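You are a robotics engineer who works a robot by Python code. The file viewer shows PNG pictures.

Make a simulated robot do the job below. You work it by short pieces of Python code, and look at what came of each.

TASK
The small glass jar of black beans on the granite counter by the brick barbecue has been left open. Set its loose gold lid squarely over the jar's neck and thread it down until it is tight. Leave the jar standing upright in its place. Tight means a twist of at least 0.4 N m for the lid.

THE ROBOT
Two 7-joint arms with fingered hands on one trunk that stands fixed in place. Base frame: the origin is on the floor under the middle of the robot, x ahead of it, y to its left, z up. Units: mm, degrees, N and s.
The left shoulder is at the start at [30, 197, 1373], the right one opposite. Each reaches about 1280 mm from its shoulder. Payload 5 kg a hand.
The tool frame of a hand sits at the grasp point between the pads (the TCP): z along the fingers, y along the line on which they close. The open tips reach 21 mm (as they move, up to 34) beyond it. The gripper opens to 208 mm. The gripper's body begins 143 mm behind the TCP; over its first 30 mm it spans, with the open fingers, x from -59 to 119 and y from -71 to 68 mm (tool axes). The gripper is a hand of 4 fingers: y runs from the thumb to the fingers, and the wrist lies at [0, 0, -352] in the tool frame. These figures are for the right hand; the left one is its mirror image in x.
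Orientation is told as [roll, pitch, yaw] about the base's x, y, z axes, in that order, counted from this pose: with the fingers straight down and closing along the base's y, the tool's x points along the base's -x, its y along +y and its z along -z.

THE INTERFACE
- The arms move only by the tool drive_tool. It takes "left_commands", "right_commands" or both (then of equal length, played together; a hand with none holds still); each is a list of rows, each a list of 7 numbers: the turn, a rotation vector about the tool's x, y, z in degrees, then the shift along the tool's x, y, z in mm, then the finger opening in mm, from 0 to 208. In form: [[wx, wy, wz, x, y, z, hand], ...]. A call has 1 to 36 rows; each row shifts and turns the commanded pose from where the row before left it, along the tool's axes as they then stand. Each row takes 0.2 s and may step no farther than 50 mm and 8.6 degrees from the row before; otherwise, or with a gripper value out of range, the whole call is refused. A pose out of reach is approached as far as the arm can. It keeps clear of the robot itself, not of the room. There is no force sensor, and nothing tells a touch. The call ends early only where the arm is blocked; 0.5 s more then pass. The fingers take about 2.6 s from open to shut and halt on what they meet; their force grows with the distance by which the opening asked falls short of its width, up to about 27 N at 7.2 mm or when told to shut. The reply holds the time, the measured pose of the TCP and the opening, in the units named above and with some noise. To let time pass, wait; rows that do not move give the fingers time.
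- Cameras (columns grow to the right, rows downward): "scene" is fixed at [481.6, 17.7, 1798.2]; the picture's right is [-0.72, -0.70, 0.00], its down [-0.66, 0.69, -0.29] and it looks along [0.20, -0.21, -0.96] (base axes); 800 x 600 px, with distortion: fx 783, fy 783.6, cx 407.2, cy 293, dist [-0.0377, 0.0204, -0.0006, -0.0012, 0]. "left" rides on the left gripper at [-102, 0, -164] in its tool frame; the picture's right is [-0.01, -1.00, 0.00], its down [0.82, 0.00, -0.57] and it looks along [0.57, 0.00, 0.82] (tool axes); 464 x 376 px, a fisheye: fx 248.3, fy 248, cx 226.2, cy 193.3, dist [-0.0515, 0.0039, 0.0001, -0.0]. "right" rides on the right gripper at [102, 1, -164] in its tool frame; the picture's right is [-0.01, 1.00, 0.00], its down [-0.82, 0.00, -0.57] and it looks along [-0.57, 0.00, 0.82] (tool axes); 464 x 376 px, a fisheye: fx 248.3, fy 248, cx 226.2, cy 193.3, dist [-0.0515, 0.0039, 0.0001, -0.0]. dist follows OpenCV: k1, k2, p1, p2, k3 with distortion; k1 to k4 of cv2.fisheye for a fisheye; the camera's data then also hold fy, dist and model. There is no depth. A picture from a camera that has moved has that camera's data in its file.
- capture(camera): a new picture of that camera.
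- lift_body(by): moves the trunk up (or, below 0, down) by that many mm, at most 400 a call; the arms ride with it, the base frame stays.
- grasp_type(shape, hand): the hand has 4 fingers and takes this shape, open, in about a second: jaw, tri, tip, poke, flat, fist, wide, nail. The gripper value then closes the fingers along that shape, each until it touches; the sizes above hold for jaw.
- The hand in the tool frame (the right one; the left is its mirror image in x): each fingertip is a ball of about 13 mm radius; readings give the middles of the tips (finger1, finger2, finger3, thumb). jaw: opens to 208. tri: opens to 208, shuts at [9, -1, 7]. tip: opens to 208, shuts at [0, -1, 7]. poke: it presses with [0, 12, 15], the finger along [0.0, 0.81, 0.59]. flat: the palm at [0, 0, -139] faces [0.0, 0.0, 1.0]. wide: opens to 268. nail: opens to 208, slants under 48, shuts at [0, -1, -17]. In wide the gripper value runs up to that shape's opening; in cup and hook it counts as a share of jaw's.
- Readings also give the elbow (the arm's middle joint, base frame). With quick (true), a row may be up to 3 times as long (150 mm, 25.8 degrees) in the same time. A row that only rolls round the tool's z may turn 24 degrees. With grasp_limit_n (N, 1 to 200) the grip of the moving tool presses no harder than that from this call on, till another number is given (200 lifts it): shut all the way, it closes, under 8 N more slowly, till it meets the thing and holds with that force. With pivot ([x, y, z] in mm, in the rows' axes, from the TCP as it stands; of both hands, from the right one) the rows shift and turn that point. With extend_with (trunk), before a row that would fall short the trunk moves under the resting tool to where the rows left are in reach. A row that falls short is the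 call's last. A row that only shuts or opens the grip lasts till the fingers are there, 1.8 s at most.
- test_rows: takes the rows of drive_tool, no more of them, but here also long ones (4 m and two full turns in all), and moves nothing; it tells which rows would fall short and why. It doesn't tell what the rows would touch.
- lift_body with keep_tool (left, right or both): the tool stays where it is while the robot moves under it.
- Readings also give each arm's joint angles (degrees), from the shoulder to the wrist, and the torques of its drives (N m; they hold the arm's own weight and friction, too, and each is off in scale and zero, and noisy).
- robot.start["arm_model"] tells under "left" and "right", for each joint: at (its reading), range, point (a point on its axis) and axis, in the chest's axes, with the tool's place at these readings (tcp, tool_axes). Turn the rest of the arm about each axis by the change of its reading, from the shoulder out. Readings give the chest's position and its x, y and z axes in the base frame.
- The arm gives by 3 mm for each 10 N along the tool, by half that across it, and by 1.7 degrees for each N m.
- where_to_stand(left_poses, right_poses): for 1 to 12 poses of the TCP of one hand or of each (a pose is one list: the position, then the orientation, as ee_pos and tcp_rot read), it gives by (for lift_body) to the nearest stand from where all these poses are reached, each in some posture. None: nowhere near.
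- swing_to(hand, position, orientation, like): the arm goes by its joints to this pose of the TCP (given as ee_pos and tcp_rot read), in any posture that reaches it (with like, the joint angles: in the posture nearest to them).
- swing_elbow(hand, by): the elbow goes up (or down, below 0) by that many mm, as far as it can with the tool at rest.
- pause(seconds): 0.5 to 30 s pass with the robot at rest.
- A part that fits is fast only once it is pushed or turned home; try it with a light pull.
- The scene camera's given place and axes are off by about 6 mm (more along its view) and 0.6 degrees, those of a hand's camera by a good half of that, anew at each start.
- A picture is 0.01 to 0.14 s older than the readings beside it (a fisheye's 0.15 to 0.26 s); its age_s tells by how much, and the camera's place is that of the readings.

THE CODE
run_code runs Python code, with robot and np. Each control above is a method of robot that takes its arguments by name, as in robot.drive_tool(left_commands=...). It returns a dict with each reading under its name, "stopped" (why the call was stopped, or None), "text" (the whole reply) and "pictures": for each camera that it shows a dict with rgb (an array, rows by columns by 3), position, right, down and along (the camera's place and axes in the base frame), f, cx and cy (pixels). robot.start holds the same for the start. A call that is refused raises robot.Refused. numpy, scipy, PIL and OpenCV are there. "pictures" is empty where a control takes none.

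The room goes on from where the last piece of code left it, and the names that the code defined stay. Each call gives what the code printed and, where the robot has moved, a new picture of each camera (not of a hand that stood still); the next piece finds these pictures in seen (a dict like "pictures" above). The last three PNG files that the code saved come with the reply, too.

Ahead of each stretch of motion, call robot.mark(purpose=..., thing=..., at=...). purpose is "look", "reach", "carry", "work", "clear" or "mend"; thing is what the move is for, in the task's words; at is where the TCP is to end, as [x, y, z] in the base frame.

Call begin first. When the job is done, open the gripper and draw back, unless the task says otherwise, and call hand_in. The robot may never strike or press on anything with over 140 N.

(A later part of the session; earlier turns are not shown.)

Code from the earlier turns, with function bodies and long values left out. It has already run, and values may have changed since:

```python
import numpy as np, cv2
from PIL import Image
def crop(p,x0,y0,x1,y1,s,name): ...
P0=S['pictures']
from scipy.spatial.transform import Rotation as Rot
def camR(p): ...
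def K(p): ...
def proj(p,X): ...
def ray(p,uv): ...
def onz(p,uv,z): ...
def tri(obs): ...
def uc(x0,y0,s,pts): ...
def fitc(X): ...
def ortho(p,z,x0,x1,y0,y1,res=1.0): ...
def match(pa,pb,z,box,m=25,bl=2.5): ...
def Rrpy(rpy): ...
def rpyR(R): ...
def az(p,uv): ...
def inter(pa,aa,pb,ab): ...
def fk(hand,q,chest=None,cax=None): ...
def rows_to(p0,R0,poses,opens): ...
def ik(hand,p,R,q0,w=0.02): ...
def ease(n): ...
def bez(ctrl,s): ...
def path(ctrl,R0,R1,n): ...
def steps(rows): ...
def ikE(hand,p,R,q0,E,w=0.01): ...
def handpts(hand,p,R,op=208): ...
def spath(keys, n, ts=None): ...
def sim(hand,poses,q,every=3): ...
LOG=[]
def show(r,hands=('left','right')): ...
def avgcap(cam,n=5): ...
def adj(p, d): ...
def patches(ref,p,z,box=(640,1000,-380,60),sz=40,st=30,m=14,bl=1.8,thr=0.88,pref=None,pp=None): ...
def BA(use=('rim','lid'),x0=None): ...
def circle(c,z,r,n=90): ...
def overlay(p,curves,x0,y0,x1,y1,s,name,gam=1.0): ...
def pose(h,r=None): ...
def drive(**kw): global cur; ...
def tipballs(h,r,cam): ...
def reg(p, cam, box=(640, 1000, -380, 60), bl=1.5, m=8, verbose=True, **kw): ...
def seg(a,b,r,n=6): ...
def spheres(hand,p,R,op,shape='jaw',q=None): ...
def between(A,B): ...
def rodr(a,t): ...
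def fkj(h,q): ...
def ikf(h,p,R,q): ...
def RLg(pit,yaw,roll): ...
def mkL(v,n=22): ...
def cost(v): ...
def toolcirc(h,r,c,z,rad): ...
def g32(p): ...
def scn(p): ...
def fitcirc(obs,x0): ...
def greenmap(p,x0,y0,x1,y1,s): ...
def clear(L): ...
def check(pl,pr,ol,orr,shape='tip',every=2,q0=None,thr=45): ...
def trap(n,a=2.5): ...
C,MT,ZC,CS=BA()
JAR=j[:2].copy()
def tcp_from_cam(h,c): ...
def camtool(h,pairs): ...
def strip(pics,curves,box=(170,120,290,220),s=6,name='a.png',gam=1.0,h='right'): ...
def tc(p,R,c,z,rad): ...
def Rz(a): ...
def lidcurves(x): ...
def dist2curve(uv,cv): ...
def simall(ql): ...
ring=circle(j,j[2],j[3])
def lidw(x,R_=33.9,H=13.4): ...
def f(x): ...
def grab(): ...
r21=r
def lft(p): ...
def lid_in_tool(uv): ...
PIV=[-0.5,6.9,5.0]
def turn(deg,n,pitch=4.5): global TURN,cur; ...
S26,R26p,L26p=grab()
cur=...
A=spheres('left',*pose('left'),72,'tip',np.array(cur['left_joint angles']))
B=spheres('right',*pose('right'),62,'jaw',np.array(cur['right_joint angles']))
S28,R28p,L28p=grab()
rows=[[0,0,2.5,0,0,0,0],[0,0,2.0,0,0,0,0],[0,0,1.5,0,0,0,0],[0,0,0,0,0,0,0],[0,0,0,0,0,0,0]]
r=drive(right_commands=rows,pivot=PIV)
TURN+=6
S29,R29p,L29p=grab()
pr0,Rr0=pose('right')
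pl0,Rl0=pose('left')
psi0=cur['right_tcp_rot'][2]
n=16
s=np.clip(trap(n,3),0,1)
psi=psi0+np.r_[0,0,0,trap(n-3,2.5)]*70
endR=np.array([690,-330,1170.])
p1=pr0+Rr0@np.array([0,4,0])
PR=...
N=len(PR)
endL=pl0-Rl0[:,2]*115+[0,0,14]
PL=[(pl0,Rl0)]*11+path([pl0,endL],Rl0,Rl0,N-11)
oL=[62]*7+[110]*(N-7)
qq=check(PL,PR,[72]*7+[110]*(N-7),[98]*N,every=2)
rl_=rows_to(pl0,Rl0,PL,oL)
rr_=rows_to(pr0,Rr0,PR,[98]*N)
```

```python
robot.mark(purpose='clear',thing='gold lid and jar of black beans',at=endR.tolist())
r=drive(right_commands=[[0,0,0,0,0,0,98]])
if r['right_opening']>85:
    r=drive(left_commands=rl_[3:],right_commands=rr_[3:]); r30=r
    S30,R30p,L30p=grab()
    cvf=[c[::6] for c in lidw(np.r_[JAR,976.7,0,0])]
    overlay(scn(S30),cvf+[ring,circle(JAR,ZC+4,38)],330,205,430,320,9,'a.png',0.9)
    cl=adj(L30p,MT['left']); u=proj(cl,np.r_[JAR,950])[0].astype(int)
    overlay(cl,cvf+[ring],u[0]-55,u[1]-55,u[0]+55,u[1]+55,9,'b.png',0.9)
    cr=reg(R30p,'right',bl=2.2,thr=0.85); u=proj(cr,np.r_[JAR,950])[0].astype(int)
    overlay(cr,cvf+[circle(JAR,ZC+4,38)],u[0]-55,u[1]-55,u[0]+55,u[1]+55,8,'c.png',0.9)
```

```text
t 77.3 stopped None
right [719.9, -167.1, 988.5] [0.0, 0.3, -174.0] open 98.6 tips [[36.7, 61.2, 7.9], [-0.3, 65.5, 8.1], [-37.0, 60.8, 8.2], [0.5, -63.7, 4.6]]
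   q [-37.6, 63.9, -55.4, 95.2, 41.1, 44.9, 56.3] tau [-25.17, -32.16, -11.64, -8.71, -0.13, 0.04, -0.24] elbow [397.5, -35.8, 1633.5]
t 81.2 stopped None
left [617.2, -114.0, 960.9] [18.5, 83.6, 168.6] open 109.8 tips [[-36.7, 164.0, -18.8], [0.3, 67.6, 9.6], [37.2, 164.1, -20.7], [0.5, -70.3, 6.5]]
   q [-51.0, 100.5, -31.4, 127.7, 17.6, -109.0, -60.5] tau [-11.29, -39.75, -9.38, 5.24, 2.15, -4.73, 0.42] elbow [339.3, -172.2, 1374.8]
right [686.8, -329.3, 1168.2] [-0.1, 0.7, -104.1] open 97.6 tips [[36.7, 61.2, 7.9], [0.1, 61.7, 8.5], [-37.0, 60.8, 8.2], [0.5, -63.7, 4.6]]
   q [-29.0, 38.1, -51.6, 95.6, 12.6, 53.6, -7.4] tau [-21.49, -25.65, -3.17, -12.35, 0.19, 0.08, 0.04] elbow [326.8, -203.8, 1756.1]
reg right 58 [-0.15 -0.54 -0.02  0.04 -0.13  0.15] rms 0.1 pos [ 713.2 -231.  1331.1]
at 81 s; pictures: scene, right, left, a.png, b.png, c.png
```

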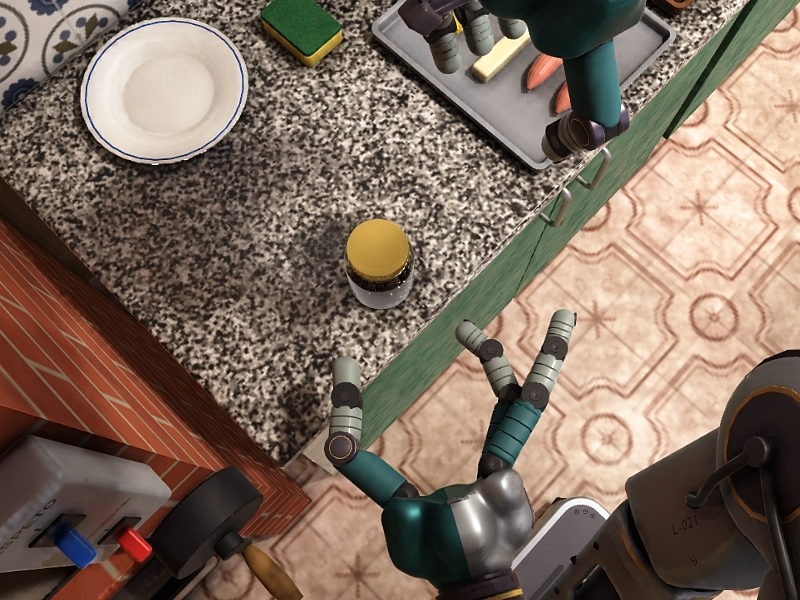

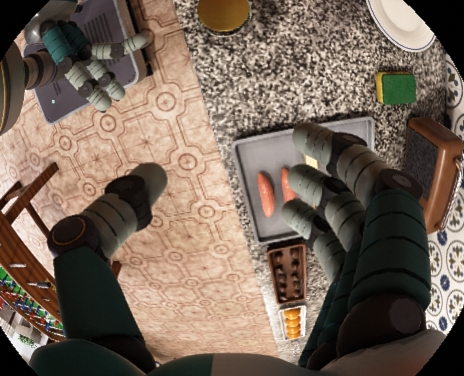

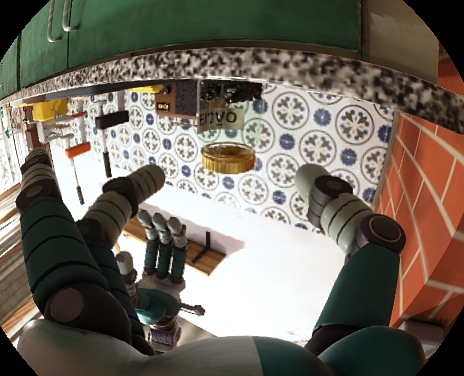

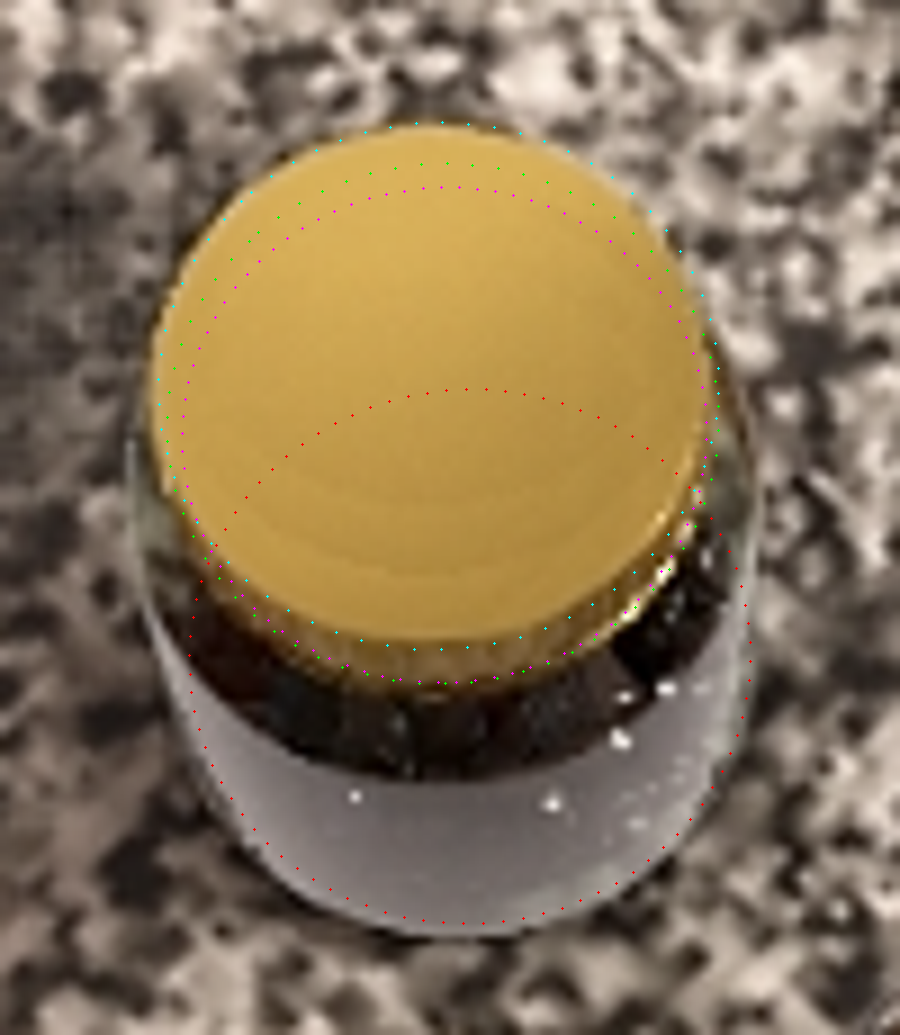

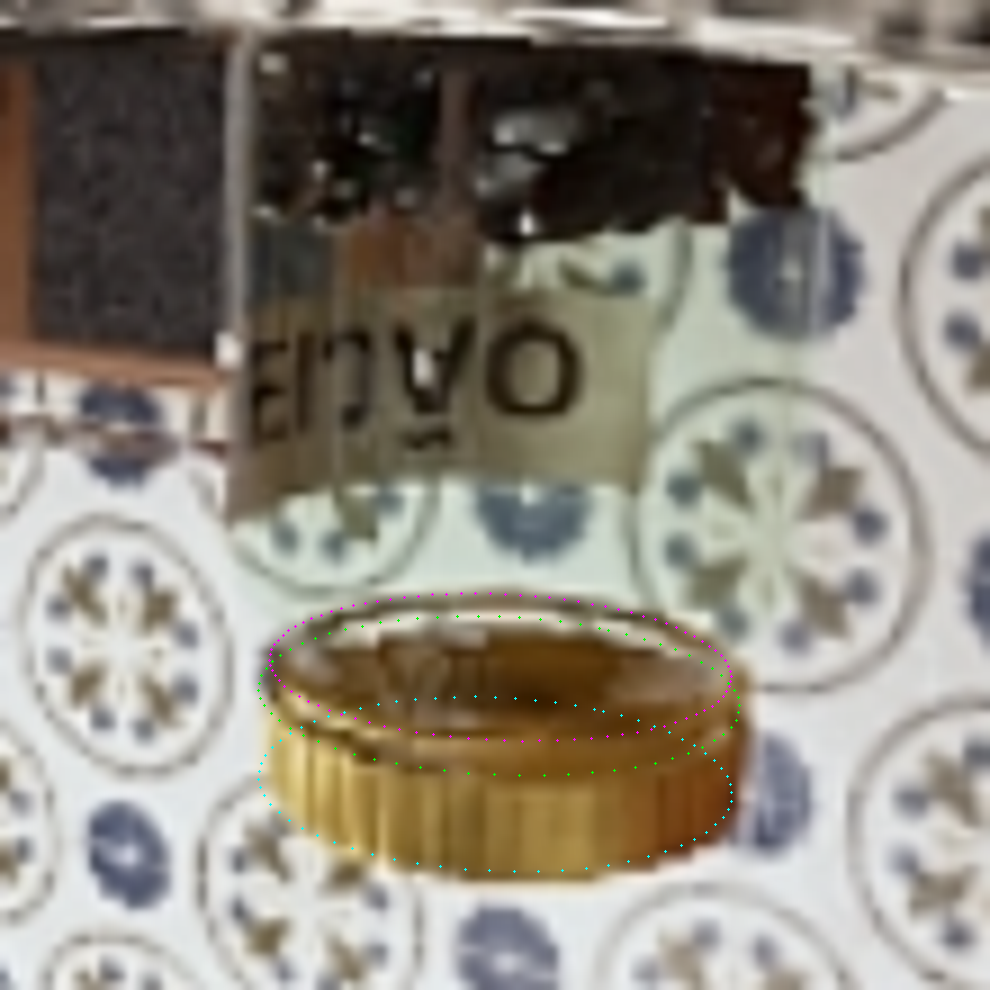

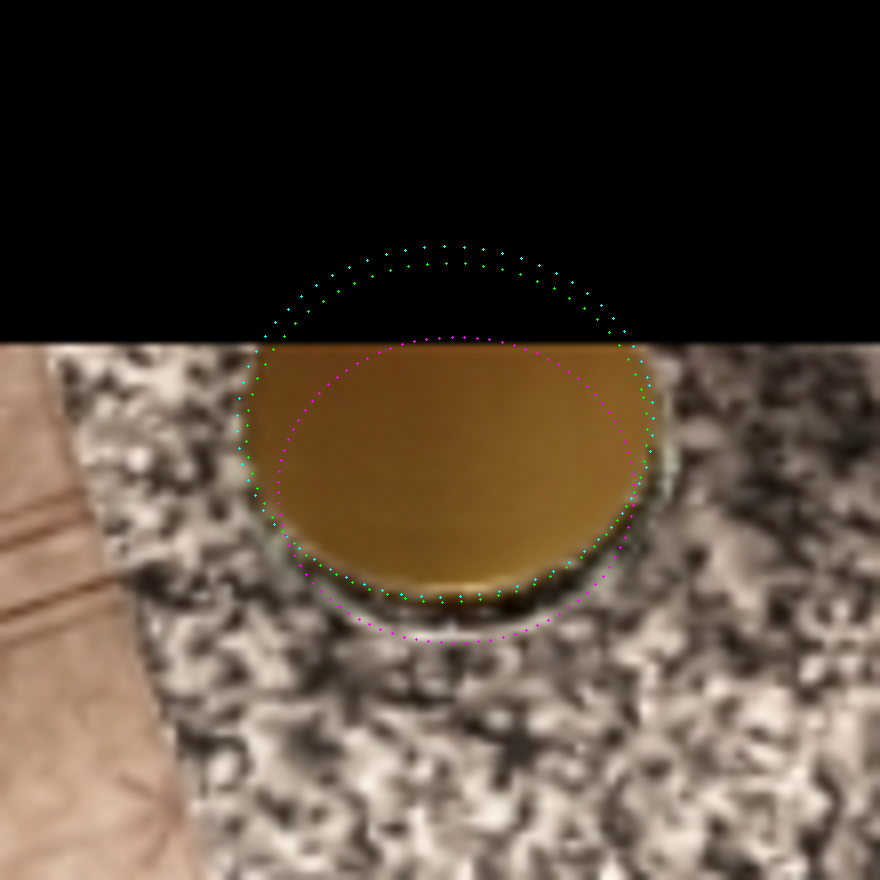

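```python
def nrm(p):
    g=np.log(g32(p)+12); return cv2.GaussianBlur(g,(0,0),1.0)-cv2.GaussianBlur(g,(0,0),6)
d=np.abs(nrm(S30)-nrm(P0['scene'])); Image.fromarray(np.clip(d*600,0,255).astype(np.uint8)).resize((1200,900)).save('diff.png')
```

```text
at 81 s; pictures: diff.png
```

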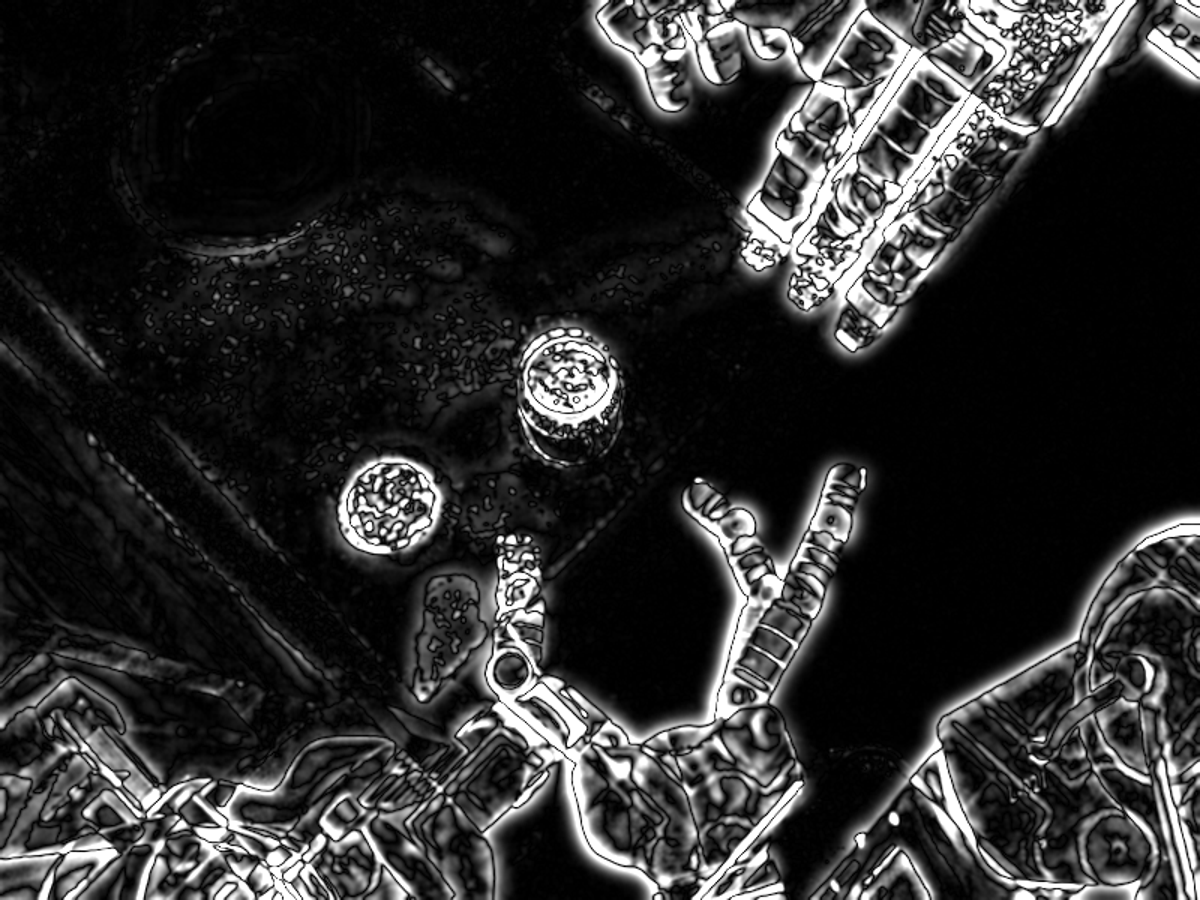

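Request:
hand_in()

```text
Handed in.
```

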